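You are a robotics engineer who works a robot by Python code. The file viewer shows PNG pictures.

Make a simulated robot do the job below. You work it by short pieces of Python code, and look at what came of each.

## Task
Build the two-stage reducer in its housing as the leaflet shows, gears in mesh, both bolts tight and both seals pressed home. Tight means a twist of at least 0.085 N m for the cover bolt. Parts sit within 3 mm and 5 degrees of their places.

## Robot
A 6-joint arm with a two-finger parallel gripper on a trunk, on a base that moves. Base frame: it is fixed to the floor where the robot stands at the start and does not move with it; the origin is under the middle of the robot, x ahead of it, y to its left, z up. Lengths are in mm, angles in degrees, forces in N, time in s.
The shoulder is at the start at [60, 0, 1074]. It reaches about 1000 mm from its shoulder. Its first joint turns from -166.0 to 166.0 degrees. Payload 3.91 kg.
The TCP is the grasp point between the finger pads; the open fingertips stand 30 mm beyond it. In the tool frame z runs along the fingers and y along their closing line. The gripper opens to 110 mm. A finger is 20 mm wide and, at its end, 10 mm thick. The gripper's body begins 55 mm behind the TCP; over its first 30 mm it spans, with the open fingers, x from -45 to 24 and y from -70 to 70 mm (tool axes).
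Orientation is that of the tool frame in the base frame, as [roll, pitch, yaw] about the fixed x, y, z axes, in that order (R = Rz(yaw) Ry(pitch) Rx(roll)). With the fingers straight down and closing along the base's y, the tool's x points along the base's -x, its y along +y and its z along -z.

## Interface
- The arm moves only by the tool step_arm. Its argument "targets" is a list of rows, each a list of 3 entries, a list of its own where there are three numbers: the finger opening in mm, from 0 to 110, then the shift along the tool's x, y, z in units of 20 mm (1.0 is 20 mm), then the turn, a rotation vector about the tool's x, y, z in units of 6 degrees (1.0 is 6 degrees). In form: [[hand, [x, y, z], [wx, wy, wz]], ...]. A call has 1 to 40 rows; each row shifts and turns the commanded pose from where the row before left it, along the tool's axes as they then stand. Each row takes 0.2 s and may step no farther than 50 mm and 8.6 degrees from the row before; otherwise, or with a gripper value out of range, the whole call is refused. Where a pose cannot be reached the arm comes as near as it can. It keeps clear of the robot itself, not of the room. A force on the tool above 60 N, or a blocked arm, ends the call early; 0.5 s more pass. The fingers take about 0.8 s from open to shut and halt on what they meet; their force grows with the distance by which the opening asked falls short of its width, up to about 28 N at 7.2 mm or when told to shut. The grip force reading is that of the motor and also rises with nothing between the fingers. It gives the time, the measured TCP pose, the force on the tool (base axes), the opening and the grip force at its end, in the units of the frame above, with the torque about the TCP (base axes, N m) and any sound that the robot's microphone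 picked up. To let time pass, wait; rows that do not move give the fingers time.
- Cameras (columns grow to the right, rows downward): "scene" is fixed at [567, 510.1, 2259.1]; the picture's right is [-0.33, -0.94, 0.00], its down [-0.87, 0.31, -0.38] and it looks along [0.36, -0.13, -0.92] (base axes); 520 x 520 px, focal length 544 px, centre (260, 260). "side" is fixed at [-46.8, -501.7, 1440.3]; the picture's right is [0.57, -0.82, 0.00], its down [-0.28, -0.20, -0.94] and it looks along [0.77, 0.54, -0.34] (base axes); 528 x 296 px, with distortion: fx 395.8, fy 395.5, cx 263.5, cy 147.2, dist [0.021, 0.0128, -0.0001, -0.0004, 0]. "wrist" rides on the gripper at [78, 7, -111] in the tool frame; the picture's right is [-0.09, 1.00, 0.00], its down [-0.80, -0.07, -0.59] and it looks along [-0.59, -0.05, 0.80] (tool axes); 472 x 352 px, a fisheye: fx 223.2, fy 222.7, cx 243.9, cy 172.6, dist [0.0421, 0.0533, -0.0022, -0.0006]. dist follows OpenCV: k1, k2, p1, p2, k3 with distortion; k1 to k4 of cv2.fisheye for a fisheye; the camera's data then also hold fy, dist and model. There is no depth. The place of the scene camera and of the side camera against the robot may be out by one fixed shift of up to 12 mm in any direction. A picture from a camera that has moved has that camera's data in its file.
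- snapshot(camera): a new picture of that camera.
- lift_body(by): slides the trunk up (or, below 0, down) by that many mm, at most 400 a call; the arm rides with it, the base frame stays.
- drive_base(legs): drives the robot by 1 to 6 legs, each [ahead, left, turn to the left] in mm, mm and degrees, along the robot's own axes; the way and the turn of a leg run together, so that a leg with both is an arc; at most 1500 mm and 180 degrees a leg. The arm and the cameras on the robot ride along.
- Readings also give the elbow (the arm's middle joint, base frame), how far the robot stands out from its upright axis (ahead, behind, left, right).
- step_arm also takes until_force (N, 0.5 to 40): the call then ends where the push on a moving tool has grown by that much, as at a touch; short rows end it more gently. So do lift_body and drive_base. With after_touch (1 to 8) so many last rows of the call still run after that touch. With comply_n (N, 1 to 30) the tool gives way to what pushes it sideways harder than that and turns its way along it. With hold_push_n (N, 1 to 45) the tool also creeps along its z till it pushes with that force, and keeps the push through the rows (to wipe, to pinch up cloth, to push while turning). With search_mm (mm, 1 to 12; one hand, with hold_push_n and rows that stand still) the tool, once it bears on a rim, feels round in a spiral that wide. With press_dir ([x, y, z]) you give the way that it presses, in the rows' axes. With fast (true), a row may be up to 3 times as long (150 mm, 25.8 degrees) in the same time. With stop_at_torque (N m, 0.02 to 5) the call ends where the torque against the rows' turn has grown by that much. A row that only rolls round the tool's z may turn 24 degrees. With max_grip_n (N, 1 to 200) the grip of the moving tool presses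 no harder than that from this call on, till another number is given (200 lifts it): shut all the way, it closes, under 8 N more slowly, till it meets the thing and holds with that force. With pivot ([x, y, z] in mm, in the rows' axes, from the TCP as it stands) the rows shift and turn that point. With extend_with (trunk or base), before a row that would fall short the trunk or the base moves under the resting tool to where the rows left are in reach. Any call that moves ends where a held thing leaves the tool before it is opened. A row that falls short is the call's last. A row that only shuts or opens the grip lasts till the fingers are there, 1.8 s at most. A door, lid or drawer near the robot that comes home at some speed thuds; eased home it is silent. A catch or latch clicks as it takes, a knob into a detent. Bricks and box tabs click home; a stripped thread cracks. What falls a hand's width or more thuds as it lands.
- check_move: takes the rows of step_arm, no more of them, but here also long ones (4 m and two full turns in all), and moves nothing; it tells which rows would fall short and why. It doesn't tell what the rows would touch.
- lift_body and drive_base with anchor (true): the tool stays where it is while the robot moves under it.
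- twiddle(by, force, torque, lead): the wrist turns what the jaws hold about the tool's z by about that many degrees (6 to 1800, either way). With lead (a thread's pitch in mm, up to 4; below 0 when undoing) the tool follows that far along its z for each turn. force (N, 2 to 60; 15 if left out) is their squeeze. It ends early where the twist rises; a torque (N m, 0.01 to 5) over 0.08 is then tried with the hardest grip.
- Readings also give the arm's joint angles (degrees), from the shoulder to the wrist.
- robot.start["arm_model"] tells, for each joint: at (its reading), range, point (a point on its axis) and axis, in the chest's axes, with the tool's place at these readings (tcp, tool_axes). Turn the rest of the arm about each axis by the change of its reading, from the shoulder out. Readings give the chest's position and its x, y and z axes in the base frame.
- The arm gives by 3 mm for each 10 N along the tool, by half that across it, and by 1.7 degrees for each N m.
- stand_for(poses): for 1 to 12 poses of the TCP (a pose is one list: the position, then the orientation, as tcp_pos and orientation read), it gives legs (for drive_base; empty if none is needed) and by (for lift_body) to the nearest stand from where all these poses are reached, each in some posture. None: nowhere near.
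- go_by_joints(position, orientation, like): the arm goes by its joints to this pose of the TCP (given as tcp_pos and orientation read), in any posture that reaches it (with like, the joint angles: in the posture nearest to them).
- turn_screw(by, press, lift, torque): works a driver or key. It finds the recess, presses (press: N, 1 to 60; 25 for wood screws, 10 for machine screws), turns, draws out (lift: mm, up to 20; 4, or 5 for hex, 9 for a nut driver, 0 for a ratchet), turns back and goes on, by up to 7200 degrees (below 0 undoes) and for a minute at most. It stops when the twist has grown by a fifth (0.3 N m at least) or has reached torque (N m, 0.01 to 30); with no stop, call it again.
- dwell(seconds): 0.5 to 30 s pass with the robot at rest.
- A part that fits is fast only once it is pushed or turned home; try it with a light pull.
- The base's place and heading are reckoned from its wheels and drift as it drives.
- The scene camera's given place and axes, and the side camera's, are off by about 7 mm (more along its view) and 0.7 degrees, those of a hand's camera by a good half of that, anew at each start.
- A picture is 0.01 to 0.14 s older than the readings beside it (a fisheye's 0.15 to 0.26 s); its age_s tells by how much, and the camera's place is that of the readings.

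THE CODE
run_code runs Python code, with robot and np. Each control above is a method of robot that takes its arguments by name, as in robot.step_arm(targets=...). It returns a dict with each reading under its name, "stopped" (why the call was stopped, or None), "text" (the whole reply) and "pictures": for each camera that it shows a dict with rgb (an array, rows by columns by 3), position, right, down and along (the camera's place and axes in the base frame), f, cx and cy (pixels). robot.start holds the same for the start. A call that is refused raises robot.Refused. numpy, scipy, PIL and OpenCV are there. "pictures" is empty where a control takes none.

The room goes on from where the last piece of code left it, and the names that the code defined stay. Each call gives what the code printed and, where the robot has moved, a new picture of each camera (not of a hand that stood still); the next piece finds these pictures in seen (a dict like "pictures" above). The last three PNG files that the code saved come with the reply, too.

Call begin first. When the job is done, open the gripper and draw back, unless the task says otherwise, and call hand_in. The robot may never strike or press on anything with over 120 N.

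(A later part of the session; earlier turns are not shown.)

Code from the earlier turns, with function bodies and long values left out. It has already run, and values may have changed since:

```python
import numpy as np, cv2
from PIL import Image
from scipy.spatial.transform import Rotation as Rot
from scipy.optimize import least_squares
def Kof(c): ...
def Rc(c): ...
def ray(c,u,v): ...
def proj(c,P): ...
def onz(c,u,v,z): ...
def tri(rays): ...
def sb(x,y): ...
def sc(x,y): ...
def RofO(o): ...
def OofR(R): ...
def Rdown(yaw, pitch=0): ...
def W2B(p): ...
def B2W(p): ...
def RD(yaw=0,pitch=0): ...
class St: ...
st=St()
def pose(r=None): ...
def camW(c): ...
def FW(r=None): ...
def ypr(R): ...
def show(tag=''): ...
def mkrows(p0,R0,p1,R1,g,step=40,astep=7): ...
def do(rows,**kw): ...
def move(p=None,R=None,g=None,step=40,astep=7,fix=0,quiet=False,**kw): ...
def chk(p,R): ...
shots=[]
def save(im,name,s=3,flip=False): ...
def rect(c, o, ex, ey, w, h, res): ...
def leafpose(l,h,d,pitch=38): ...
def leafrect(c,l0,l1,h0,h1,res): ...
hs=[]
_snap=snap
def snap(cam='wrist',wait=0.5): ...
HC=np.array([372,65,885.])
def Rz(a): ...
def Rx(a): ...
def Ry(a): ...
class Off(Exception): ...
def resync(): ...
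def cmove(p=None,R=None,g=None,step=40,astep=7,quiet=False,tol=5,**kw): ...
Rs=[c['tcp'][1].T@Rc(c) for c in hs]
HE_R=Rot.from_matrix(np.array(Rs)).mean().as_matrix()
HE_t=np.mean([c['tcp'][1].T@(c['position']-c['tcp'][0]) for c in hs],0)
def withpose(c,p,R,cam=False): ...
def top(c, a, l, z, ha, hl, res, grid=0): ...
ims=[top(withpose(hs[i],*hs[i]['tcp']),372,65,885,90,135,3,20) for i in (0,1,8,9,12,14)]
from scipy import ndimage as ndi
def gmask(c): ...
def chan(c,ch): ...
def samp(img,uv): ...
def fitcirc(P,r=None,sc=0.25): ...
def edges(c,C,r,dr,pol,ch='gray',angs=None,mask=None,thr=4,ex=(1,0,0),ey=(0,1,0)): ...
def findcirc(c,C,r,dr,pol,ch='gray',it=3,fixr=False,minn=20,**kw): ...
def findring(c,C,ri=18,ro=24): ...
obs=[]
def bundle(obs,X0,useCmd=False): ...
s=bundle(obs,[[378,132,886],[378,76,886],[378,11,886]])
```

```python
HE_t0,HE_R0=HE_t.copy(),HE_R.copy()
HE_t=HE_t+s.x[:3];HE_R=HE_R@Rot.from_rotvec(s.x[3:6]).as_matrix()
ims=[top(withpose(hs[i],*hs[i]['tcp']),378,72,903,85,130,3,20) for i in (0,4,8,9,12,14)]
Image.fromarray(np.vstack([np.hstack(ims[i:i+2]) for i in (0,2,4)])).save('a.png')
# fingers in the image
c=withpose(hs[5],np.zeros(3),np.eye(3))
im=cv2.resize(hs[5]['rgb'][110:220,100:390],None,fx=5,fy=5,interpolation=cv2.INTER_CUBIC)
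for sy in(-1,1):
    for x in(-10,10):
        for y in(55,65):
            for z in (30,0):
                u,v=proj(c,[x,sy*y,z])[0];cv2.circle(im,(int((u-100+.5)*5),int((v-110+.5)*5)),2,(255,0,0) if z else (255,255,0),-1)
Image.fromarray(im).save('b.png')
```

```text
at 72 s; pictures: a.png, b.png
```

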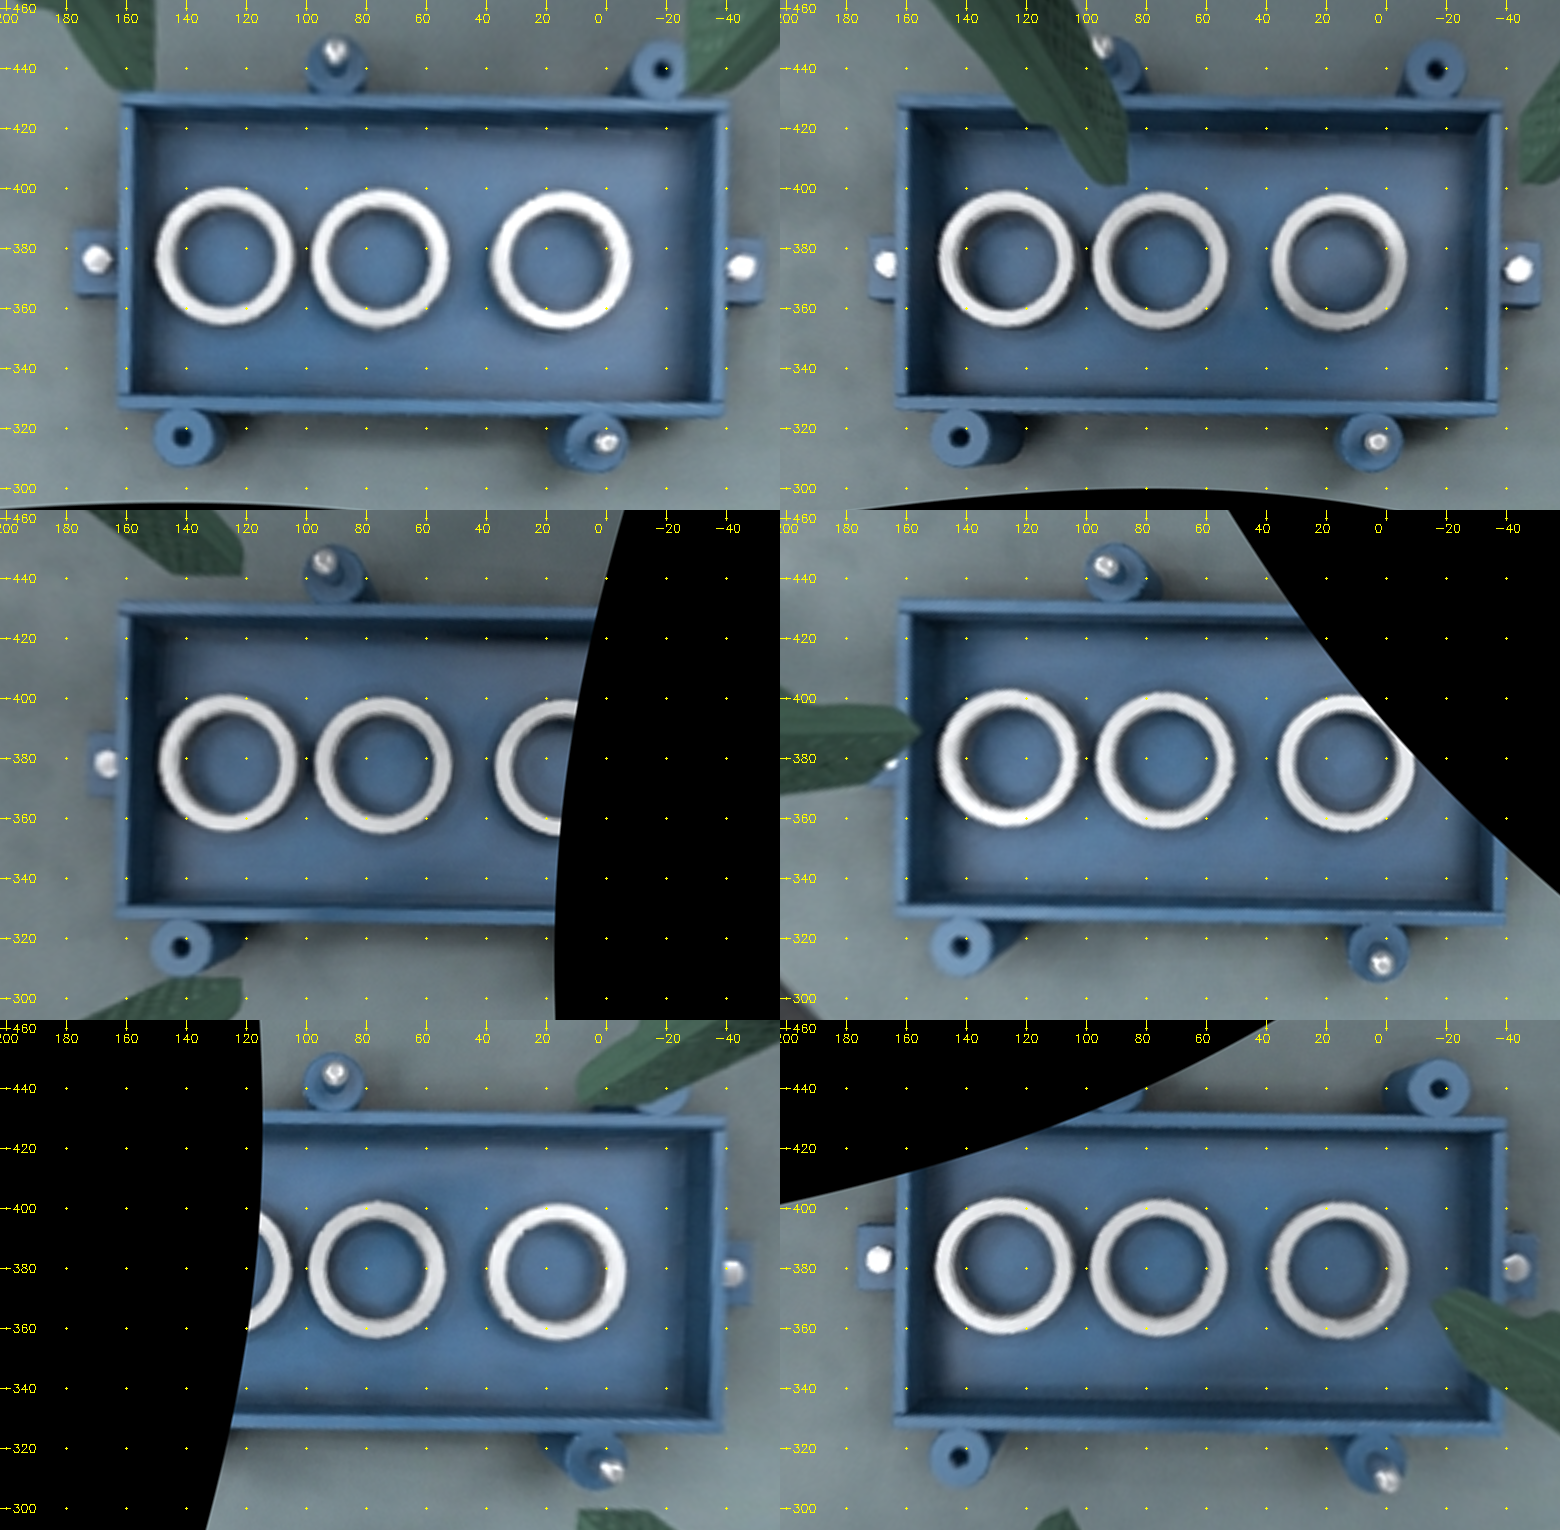

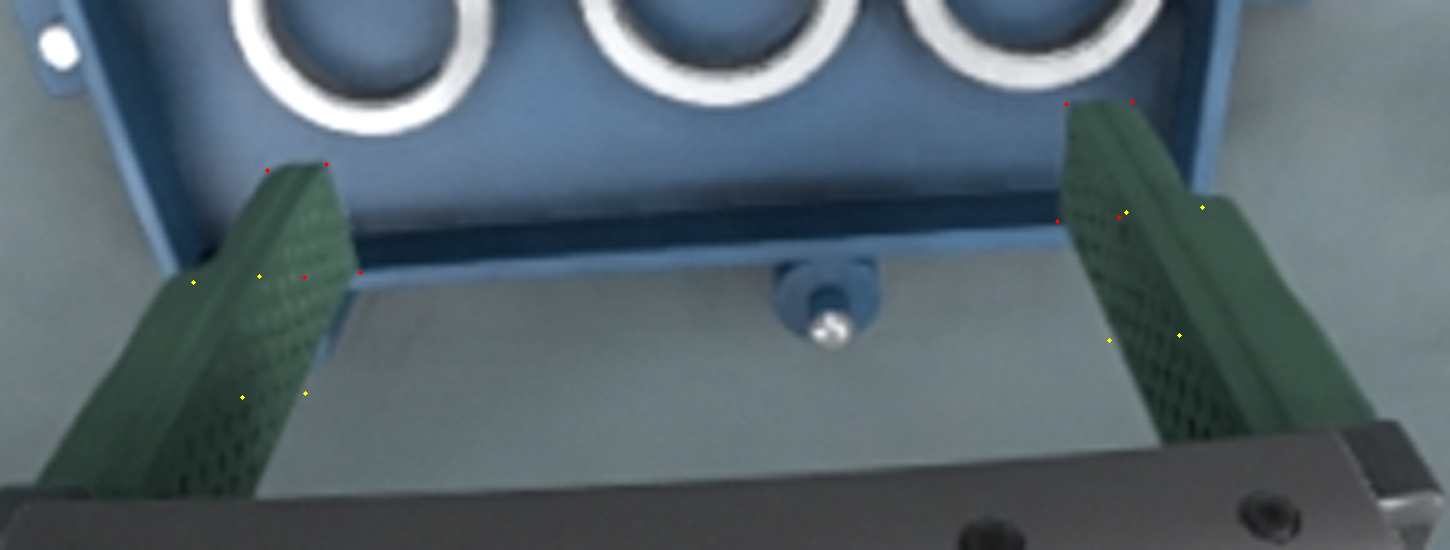

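```python
HX=np.array([[379.2,129.4,896],[378.7,75.9,896],[378,13.3,896],[317,141.5,903],[439.5,-17.5,903],[379.5,173,886],[377.5,-47,886]])
def hfeat(c,HX=None,keys=range(7)):
    HX=globals()['HX'] if HX is None else HX
    out=[];m=gmask(c)
    for k in keys:
        if k<3: f=findring(c,HX[k],17.5,23.5);ok=f is not None and f[4]>50
        elif k<5: f=findcirc(c,HX[k],3.2,2.6,1,'b',mask=m,thr=10,minn=50);ok=f is not None and f[2]<0.25 and 2.3<f[1]<4
        else: f=findcirc(c,HX[k],4.5,2.8,-1,'r',mask=m,thr=15,minn=60);ok=f is not None and f[2]<0.3 and 3.5<f[1]<5.5
        if ok: out.append((k,proj(c,f[0])[0],f))
    return out
obs=[]
for i,c0 in enumerate(hs):
    c=withpose(c0,*c0['tcp']);F=hfeat(c)
    obs+=[(i,k,uv,1. if k<5 else .3) for k,uv,f in F];print(i,[(k,np.round(f[0][:2],1).tolist(),round(f[1],1)) for k,uv,f in F if k>2])
def bundle2(obs,sp=0.8,sr=0.2,src='tcp',views=None):
    nv=len(hs)
    def f(x):
        t=HE_t+x[:3];Rh=HE_R@Rot.from_rotvec(np.radians(x[3:6])).as_matrix();X=x[6:27].reshape(-1,3);V=x[27:].reshape(-1,6);out=[]
        cs=[]
        for i in range(nv):
            p,R=hs[i][src];p=p+V[i,:3];R=Rot.from_rotvec(np.radians(V[i,3:])).as_matrix()@R;cs.append(withpose(hs[i],p+R@t,R@Rh,True))
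        for i,k,uv,w in obs: out+=list(w*(proj(cs[i],X[k])[0]-uv)/0.12)
        out+=list((V[:,:3]/sp).ravel())+list((V[:,3:]/sr).ravel())
        out+=[(X[0,2]-X[1,2])/.1,(X[0,2]-X[2,2])/.1,(X[3,2]-X[4,2])/.1]
        return np.array(out)
    return least_squares(f,np.r_[np.zeros(6),np.ravel(HX),np.zeros(6*nv)],loss='soft_l1',f_scale=2)
s=bundle2(obs);X=s.x[6:27].reshape(-1,3);print(s.x[:6],X,s.fun[:2*len(obs)].std());V=s.x[27:].reshape(-1,6)
print(np.linalg.norm(X[0]-X[1]),np.linalg.norm(X[2]-X[1]))
cov=np.linalg.inv(s.jac.T@s.jac);print(np.sqrt(np.diag(cov))[:12])
for i in range(len(hs)):
    p,R=hs[i]['tcp'];p=p+V[i,:3];R=Rot.from_rotvec(np.radians(V[i,3:])).as_matrix()@R
    print(i,'vis-meas',V[i],'vis-cmd',p-hs[i]['cmd'][0],np.degrees(Rot.from_matrix(R@hs[i]['cmd'][1].T).as_rotvec()))
```

```text
0 [(3, [317.2, 141.1], np.float64(3.2)), (4, [439.6, -18.9], np.float64(2.7)), (5, [380.9, 176.1], np.float64(4.6))]
1 [(3, [317.2, 142.5], np.float64(3.3))]
2 []
3 [(3, [317.3, 143.6], np.float64(3.2)), (4, [440.7, -18.2], np.float64(2.9))]
4 [(3, [317.1, 142.2], np.float64(3.3)), (4, [439.5, -16.5], np.float64(3.0))]
5 [(3, [316.6, 141.3], np.float64(3.3))]
6 [(3, [317.7, 141.8], np.float64(3.0)), (4, [440.8, -17.9], np.float64(3.0))]
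7 [(3, [317.0, 141.4], np.float64(3.2)), (4, [439.4, -17.8], np.float64(3.0))]
8 [(3, [317.1, 141.7], np.float64(3.2))]
9 [(3, [317.5, 141.7], np.float64(3.1))]
10 [(5, [380.3, 176.1], np.float64(4.5))]
11 [(4, [438.9, -18.2], np.float64(2.9))]
12 []
13 [(3, [316.7, 142.2], np.float64(3.1)), (4, [439.8, -18.0], np.float64(3.1))]
14 [(3, [317.3, 142.3], np.float64(3.1)), (4, [439.9, -17.8], np.float64(3.1))]
15 [(3, [316.4, 141.9], np.float64(3.2)), (4, [439.5, -18.8], np.float64(2.9))]
16 [(3, [317.4, 141.1], np.float64(3.1)), (4, [440.9, -18.7], np.float64(3.0))]
17 [(3, [315.1, 141.8], np.float64(3.1)), (4, [438.6, -18.7], np.float64(2.9))]
18 [(3, [317.2, 142.8], np.float64(3.1)), (4, [440.9, -17.8], np.float64(3.0))]
19 [(3, [317.1, 141.7], np.float64(3.2)), (4, [440.0, -17.8], np.float64(2.9))]
[-0.92 -1.27 -0.43  0.36  0.4  -0.09] [[379.06 129.56 895.59]
 [378.71  75.9  895.59]
 [378.31  13.2  895.61]
 [316.51 142.1  902.06]
 [440.66 -18.18 902.04]
 [378.43 174.84 893.07]
 [379.32 -38.22 867.86]] 0.4776536703082345
53.65678010270564 62.70778010183353
Traceback (most recent call last):
  File "code15", line 30, in <module>
    cov=np.linalg.inv(s.jac.T@s.jac);print(np.sqrt(np.diag(cov))[:12])
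numpy.linalg.LinAlgError: Singular matrix
at 72 s; pictures: none, as the robot has not moved
```

```python
HX[5]=[380,175.5,886];HX[6]=[377.5,-50,886]
obs=[]
for i,c0 in enumerate(hs):
    c=withpose(c0,*c0['tcp']);F=hfeat(c)
    obs+=[(i,k,uv,1. if k<5 else .3) for k,uv,f in F]
print([sum(o[1]==k for o in obs) for k in range(7)])
s=bundle2(obs);X=s.x[6:27].reshape(-1,3);print(s.x[:6],X,s.fun[:2*len(obs)].std());V=s.x[27:].reshape(-1,6)
print(np.linalg.norm(X[0]-X[1]),np.linalg.norm(X[2]-X[1]))
cov=np.linalg.pinv(s.jac.T@s.jac);print(np.sqrt(np.diag(cov))[:12])
for i in range(len(hs)):
    p,R=hs[i]['tcp'];p=p+V[i,:3];R=Rot.from_rotvec(np.radians(V[i,3:])).as_matrix()@R
    print(i,'vis-meas',V[i],'vis-cmd',p-hs[i]['cmd'][0],np.degrees(Rot.from_matrix(R@hs[i]['cmd'][1].T).as_rotvec()))
```

```text
[17, 20, 19, 16, 13, 7, 1]
[-0.91 -1.28 -0.45  0.36  0.41 -0.09] [[379.06 129.56 895.59]
 [378.71  75.9  895.59]
 [378.32  13.19 895.61]
 [316.5  142.11 902.06]
 [440.67 -18.18 902.04]
 [379.43 176.36 889.16]
 [373.93 -46.47 902.42]] 0.4701869793850265
53.661282042598906 62.71212707269233
[0.57 0.48 2.24 0.11 0.25 0.32 0.52 0.62 1.72 0.27 0.26 1.72]
0 vis-meas [ 0.12  0.48  1.02  0.02 -0.01  0.1 ] vis-cmd [-0.46  0.79  0.12] [-0.28 -0.11  0.  ]
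1 vis-meas [-0.18 -0.4  -0.33  0.07 -0.02  0.11] vis-cmd [-0.08  0.06  0.27] [-0.23 -0.12  0.01]
2 vis-meas [-0.14  0.41 -0.6  -0.03 -0.02  0.05] vis-cmd [-0.14 -0.03  0.4 ] [-0.33 -0.12 -0.05]
3 vis-meas [-0.61 -1.1  -0.41  0.11 -0.05  0.12] vis-cmd [0.29 0.72 0.79] [-0.19 -0.15  0.02]
4 vis-meas [ 0.02 -1.49  0.93 -0.02  0.01 -0.03] vis-cmd [-1.31  1.97  0.03] [-0.32 -0.09  0.07]
5 vis-meas [ 0.31  0.54  0.1   0.07 -0.04 -0.  ] vis-cmd [-0.98  0.8   0.4 ] [-0.23 -0.14 -0.  ]
6 vis-meas [-0.66 -0.42  0.12  0.    0.14 -0.04] vis-cmd [-1.29  0.69  0.42] [-0.41  0.25 -0.24]
7 vis-meas [-0.12  0.16  0.61 -0.14 -0.06 -0.06] vis-cmd [-0.71  1.22 -0.19] [-0.36 -0.04 -0.06]
8 vis-meas [-0.1   0.02  0.21  0.02  0.01  0.01] vis-cmd [-0.63  1.4  -0.99] [-0.18  0.01 -0.09]
9 vis-meas [-0.45  0.47 -0.25  0.05  0.08  0.06] vis-cmd [-1.17  1.75  0.55] [-0.24 -0.06 -0.34]
10 vis-meas [ 0.19  0.74  0.33  0.17 -0.01 -0.04] vis-cmd [-1.47  0.2   0.83] [ 0.01  0.32 -0.23]
11 vis-meas [ 1.19  0.03 -0.    0.02 -0.04 -0.02] vis-cmd [-1.79  0.63  0.4 ] [-0.08  0.14  0.08]
12 vis-meas [-0.6   0.28  0.58  0.01  0.04  0.  ] vis-cmd [-2.3   0.35  0.68] [0.21 0.24 0.  ]
13 vis-meas [ 0.32 -0.05 -0.38  0.05  0.02 -0.06] vis-cmd [-1.71  0.89 -1.08] [ 0.05  0.3  -0.06]
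14 vis-meas [-0.05 -0.05  0.   -0.02 -0.01  0.06] vis-cmd [ -3.49 -17.85   9.5 ] [ 0.32  0.29 28.36]
15 vis-meas [ 0.35  0.4  -0.56 -0.11 -0.13 -0.03] vis-cmd [-8.46 -1.7   8.94] [ 0.36 -0.08 28.4 ]
16 vis-meas [-0.1   0.39 -0.06  0.02  0.01 -0.17] vis-cmd [-13.8   22.75   9.34] [ 0.26  0.27 28.15]
17 vis-meas [ 1.85 -0.08 -0.62  0.01 -0.02 -0.07] vis-cmd [-9.96  7.6   8.88] [-0.02  0.07 28.33]
18 vis-meas [-0.22 -0.71 -0.78 -0.06 -0.01 -0.01] vis-cmd [-11.39   8.75   9.02] [ 0.18  0.28 28.29]
19 vis-meas [-0.38 -0.12  0.23 -0.16 -0.05 -0.06] vis-cmd [-8.58  4.52  9.03] [ 0.1   0.17 28.24]
at 72 s; pictures: none, as the robot has not moved
```

```python
HE_t=HE_t+s.x[:3];HE_R=HE_R@Rot.from_rotvec(np.radians(s.x[3:6])).as_matrix();HX=X.copy();HX[6]=[377.7,-50,889]
print(HE_t,HE_R)
_snap2=snap
def snap(cam='wrist',wait=0.5):
    c=_snap2(cam,wait)
    if cam=='wrist':
        c=withpose(c,*c['tcp']);shots[-1]=c
    return c
cmove([400,100,1060],RD(0),quiet=True)
sv=[]
for p,yaw,pit in [([470,400,1040],0,0),([470,480,1030],0,0),([470,310,1030],0,0),([400,400,1030],0,25),([400,480,1020],0,25),([400,310,1025],0,25)]:
    cmove(p,RD(yaw,pit),quiet=True);sv.append(snap())
Image.fromarray(np.vstack([np.hstack([cv2.resize(c['rgb'][:220,50:430][::-1,::-1],None,fx=2.4,fy=2.4,interpolation=cv2.INTER_CUBIC) for c in sv[i::3]]) for i in range(3)])).save('a.png')
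```

```text
[  81.28   11.73 -113.46] [[-0.09 -0.8  -0.59]
 [ 1.   -0.07 -0.05]
 [ 0.   -0.59  0.81]]
at 86 s; pictures: scene, wrist, side, a.png
```

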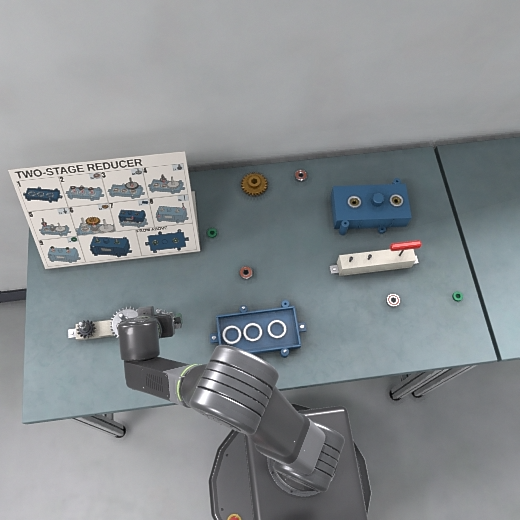

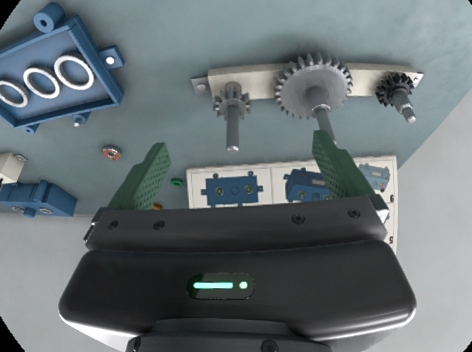

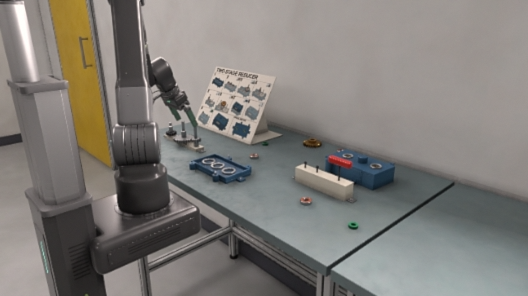

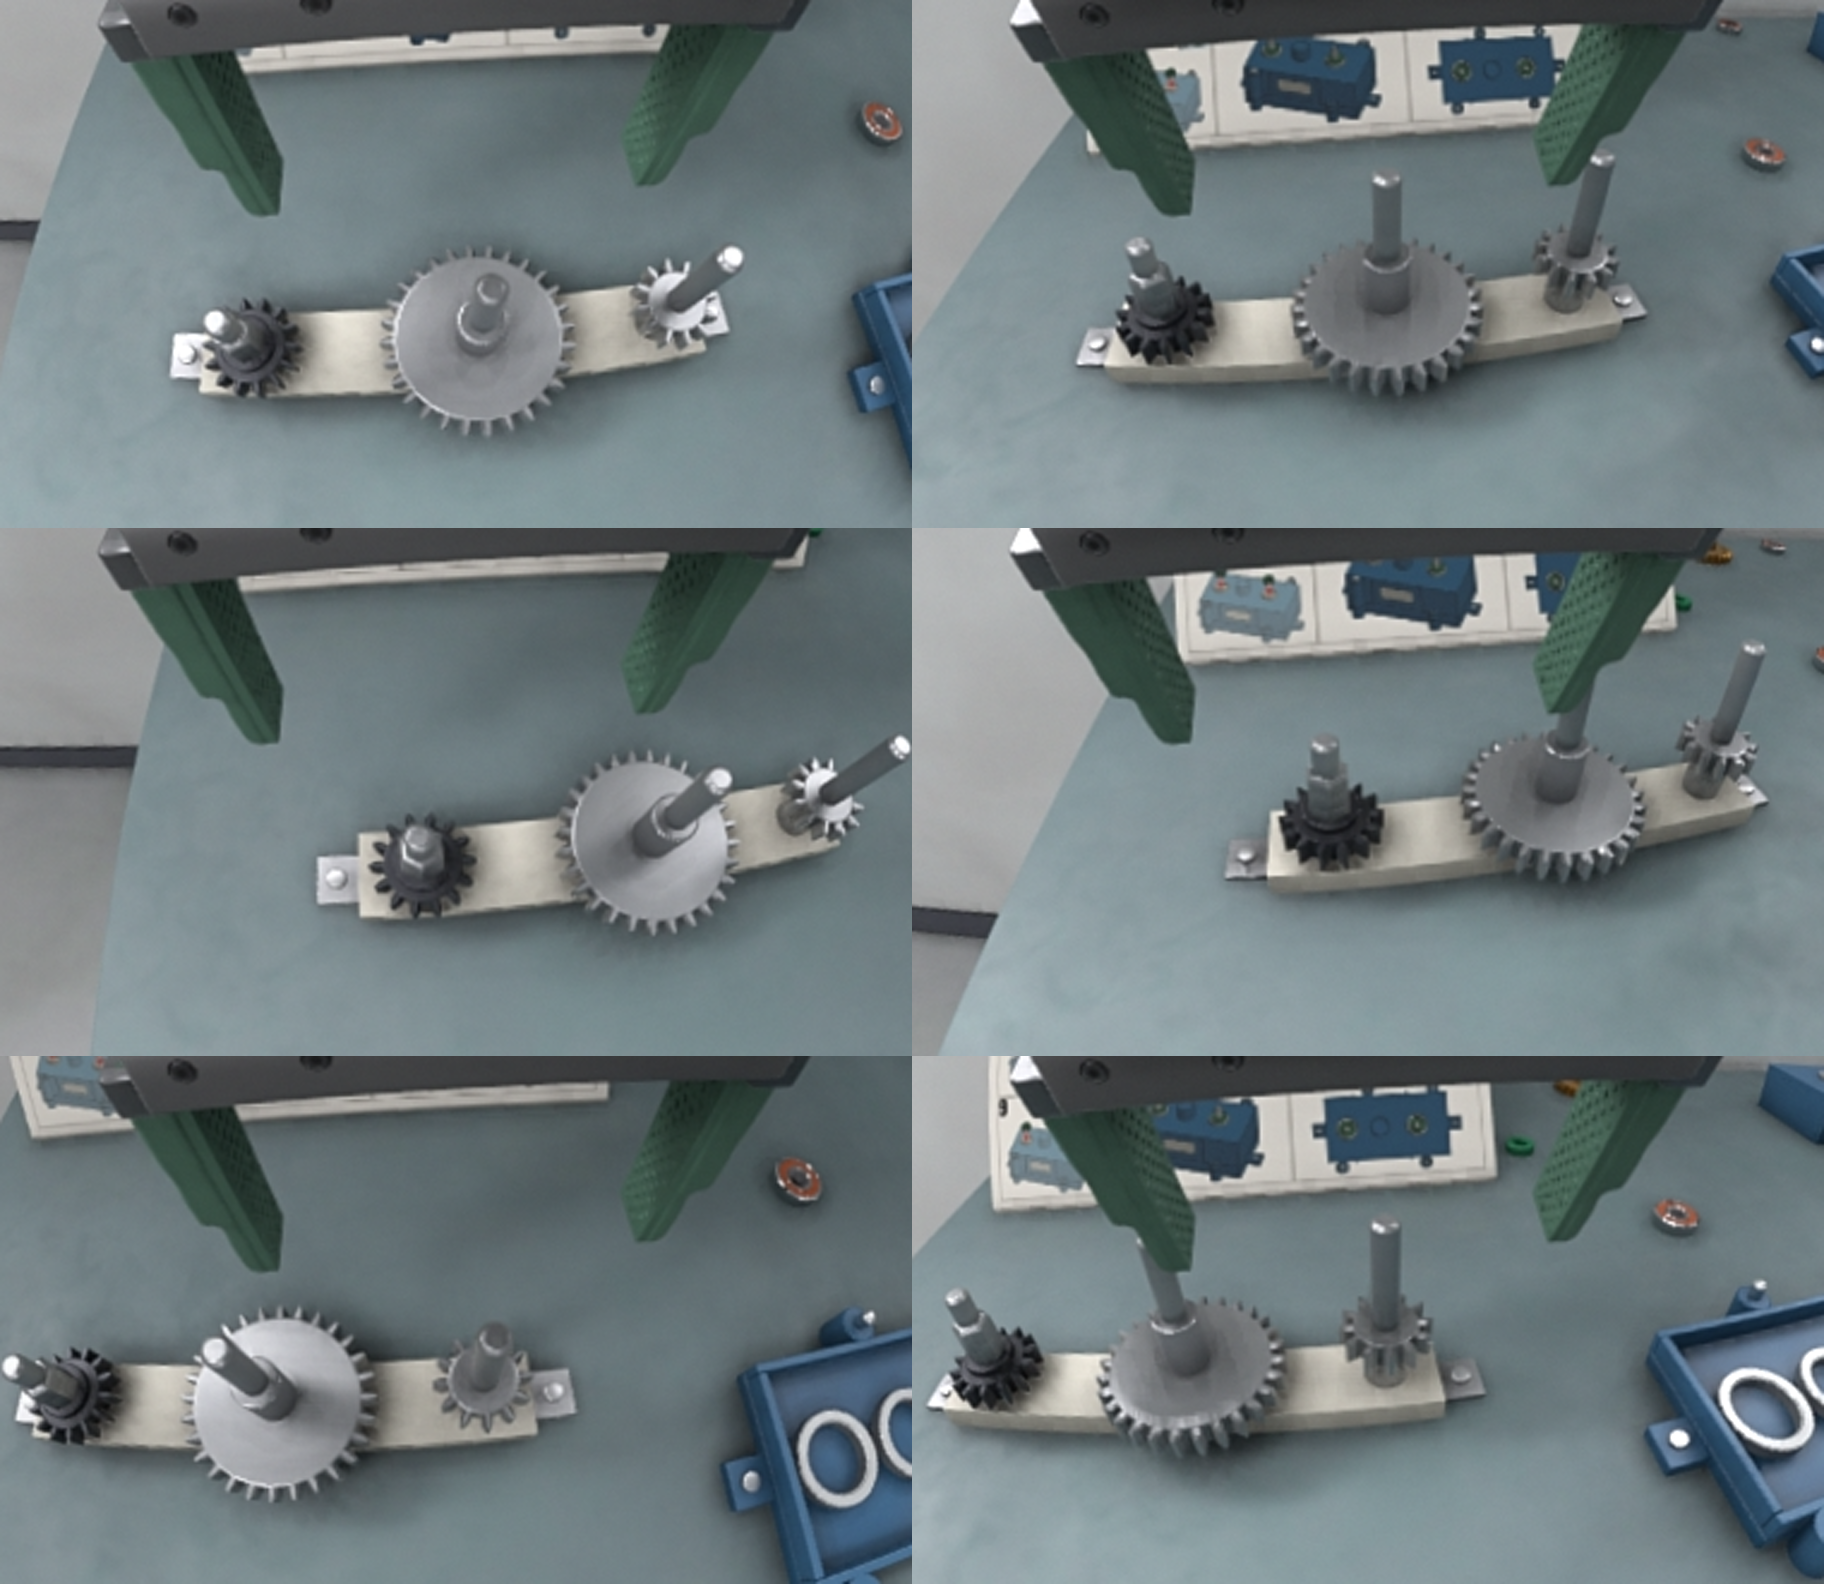

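```python
cmove([430,200,1070],RD(0),quiet=True)
bv=[]
for p,yaw,pit in [([560,-240,1045],0,0),([560,-330,1045],0,0),([480,-250,1020],0,30),([730,-300,1030],0,0),([730,-240,1020],0,0),([730,-370,1020],0,0)]:
    if pit: cmove([480,-250,1060],RD(0,30),quiet=True)
    if p[0]==730 and st.cp[0]<500: cmove([480,-250,1080],RD(0,0),quiet=True);cmove([700,-300,1060],quiet=True)
    cmove(p,RD(yaw,pit),quiet=True);bv.append(snap())
def sheet(cs,name='a.png',f=2.4,nc=2):
    ims=[cv2.resize(c['rgb'][:220,50:430][::-1,::-1],None,fx=f,fy=f,interpolation=cv2.INTER_CUBIC) for c in cs]
    while len(ims)%nc: ims.append(ims[0]*0)
    Image.fromarray(np.vstack([np.hstack(ims[i:i+nc]) for i in range(0,len(ims),nc)])).save(name)
sheet(bv)
```

```text
at 102 s; pictures: scene, wrist, side, a.png
```

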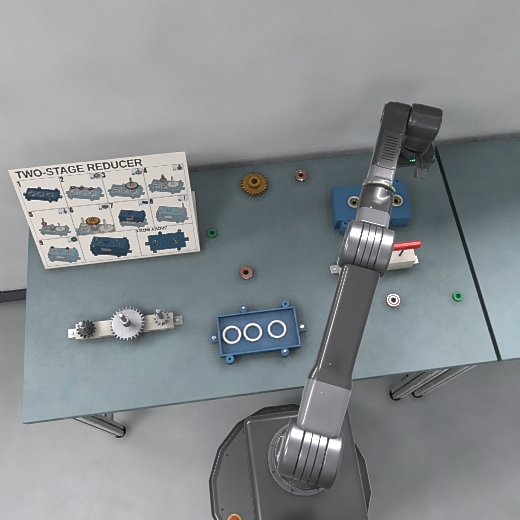

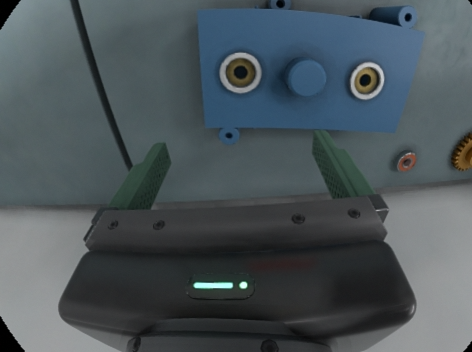

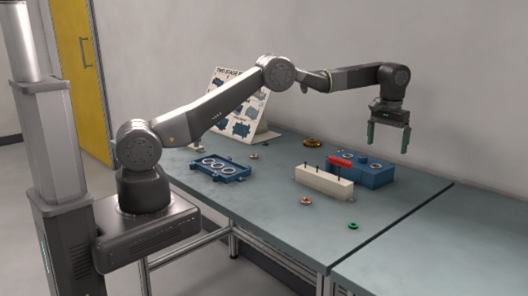

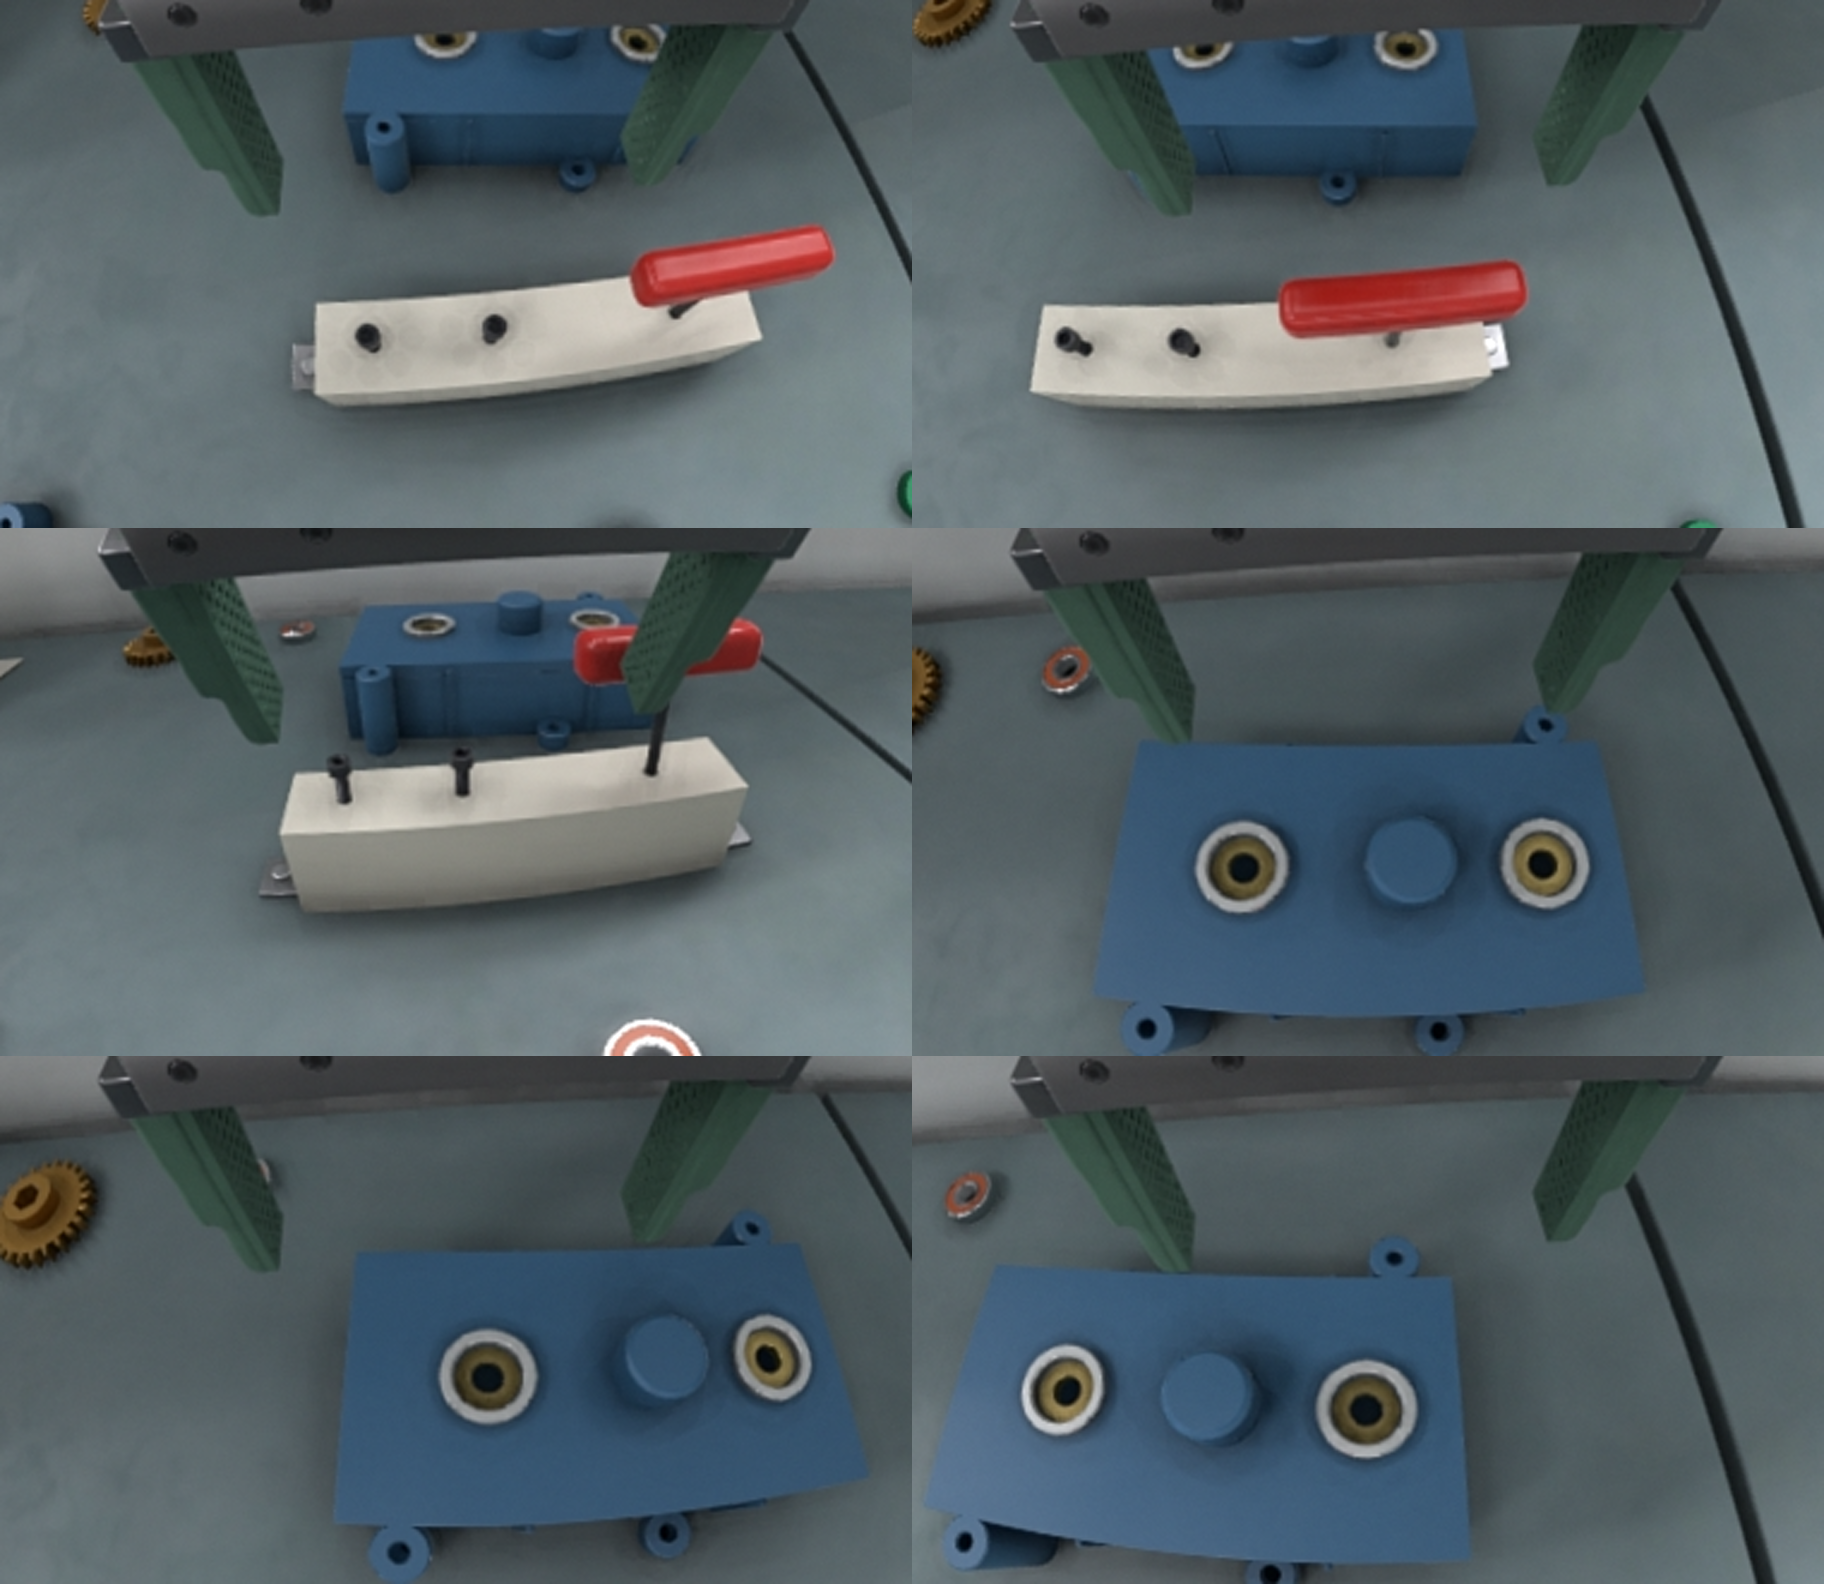

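```python
gv=[]
cmove([730,-200,1030],quiet=True)
for p,yaw,pit in [([790,-120,970],0,0),([790,-60,960],0,0),([790,10,965],0,0),([790,60,965],0,0),([690,100,960],0,0),([580,70,950],0,0),([560,40,950],0,0),([540,110,950],0,0)]:
    cmove(p,RD(yaw,pit),quiet=True);gv.append(snap());print(st.r['joint angles'],st.r['trunk travel left (down, up)'])
sheet(gv,f=2)
```

```text
[3.8, 69.0, 0.0, 28.4, 0.1, 82.6, -4.3] [-489.0, 51.0]
[-0.9, 68.1, 0.0, 32.1, 0.1, 79.7, 0.4] [-489.0, 51.0]
[-6.4, 67.5, 0.0, 32.8, 0.1, 79.8, 5.9] [-489.0, 51.0]
[-10.4, 68.2, 0.0, 31.4, 0.1, 80.4, 9.8] [-489.0, 51.0]
[-15.4, 55.1, 0.0, 59.2, 0.1, 65.7, 14.9] [-489.0, 51.0]
[-15.6, 44.1, 0.0, 83.7, 0.1, 52.2, 14.9] [-489.0, 51.0]
[-12.8, 42.1, 0.0, 88.0, 0.1, 50.0, 12.2] [-489.0, 51.0]
[-21.0, 41.3, 0.0, 89.8, 0.2, 48.9, 20.4] [-489.0, 51.0]
at 115 s; pictures: scene, wrist, side, a.png
```

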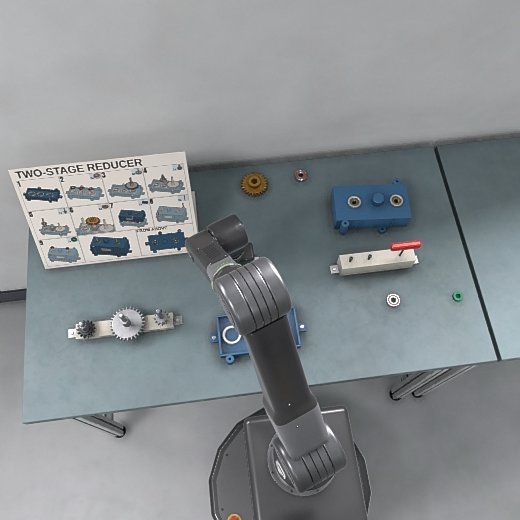

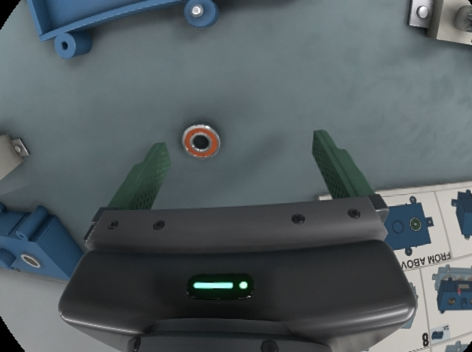

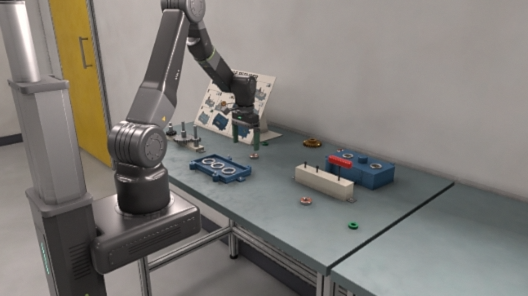

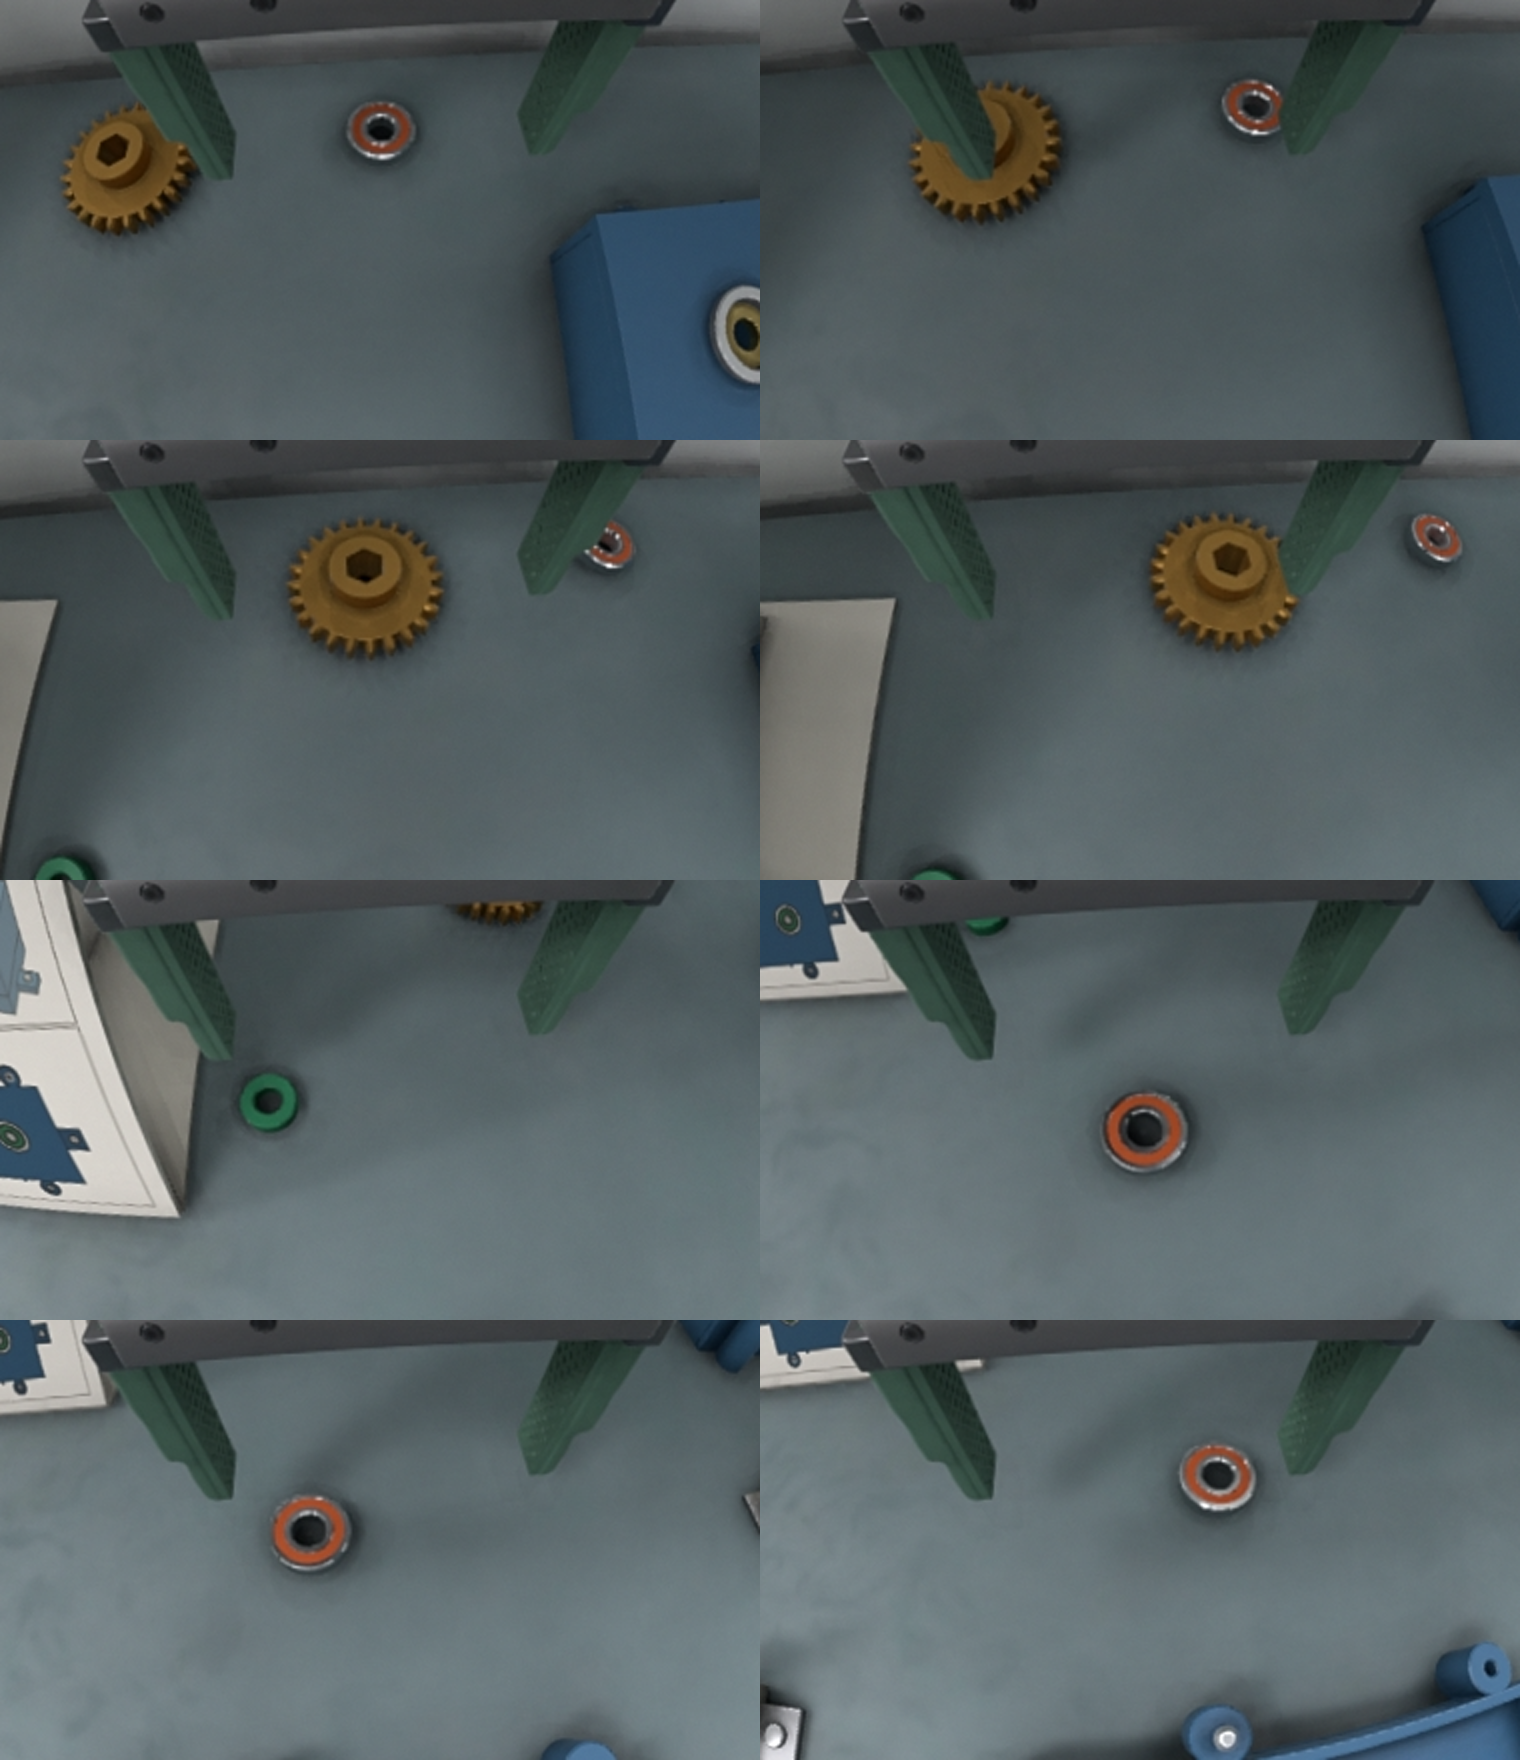

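```python
orange=lambda im:im[...,0]-im[...,2]
def blob(c,C,ha,chf,thr,res=3):
    cc=dict(c);im=top(c,C[0],C[1],C[2],ha,ha,res).astype(np.float32);m=chf(im)>thr
    lab,nl=ndi.label(ndi.binary_closing(m,iterations=2))
    if nl==0: return None
    k=np.argmax(ndi.sum(m,lab,range(1,nl+1)))+1;m=ndi.binary_fill_holes(lab==k);v,u=ndi.center_of_mass(m)
    return np.array([C[0]+ha-(v+.5)/res,C[1]+ha-(u+.5)/res,C[2]]),np.sqrt(m.sum()/np.pi)/res
def findbear(c,C,ha=35):
    b=blob(c,C,ha,orange,35)
    if b is None: return None
    C=b[0];fo=findcirc(c,C,b[1],2,-1,orange,thr=5);fi=findcirc(c,fo[0],b[1]*.64,2,1,orange,thr=5)
    return (fo[0]+fi[0])/2,fo[1],fi[1],np.linalg.norm(fo[0]-fi[0])
rays=[]
for c in gv[5:]:
    f=findbear(c,[549,70,888]);print(f);rays.append(ray(c,*proj(c,f[0])[0]))
B1,e=tri(rays);print(B1,e)
cmove([540,-20,930],RD(0),g=0,quiet=True);do([[0,[0,0,0],[0,0,0]]]*3);show()
cshut=snap()
cmove([540,-20,900],step=2,until_force=3)
st.r=robot.dwell(seconds=1);show()
```

```text
(array([548.79,  71.7 , 888.  ]), np.float64(14.72500605422176), np.float64(10.413545195589869), np.float64(0.10491318116653287))
(array([547.09,  72.73, 888.  ]), np.float64(14.669334865145865), np.float64(10.46754537820104), np.float64(0.11951557611042372))
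(array([548.52,  72.4 , 888.  ]), np.float64(14.545071348834194), np.float64(10.490145246247424), np.float64(0.13707273513662396))
[548.04  72.32 888.24] [np.float64(0.8802324967344162), np.float64(1.0552341186335514), np.float64(0.363854141192197)]
 p [536.46 -22.12 931.5 ] ypr [-0.  -0.2  0.1] F [-0.65 -0.76  0.  ] T [ 0.   -0.01  0.05] w 0.0 gf 22.1 stop None mean force: [0.23, 0.15, 0.05] | joints allow a turn about the tool's z of: [160.0, -170.0]
STOP p [538.69 -20.6  911.3 ] ypr [-0.  -0.2  0.1] F [-0.28  0.35  0.3 ] T [0.01 0.03 0.01] w 0.0 gf 22.8 stop stopped in row 12: the force on the tool changed by as much as was asked; the commanded pose now lies on the row's line, as far along as the tool got joints allow a turn about the tool's z of: [160.0, -170.0] | stopped in row 12: the force on the tool changed by as much as was asked; the commanded pose now lies on the row's line, as far along as the tool got
 p [538.69 -20.6  911.6 ] ypr [-0.  -0.2  0.1] F [ 0.01  0.41 -0.2 ] T [-0.02 -0.01 -0.02] w 0.0 gf 21.6 stop None mean force: [-0.08, -0.01, 0.16]
at 122 s; pictures: scene, wrist, side
```

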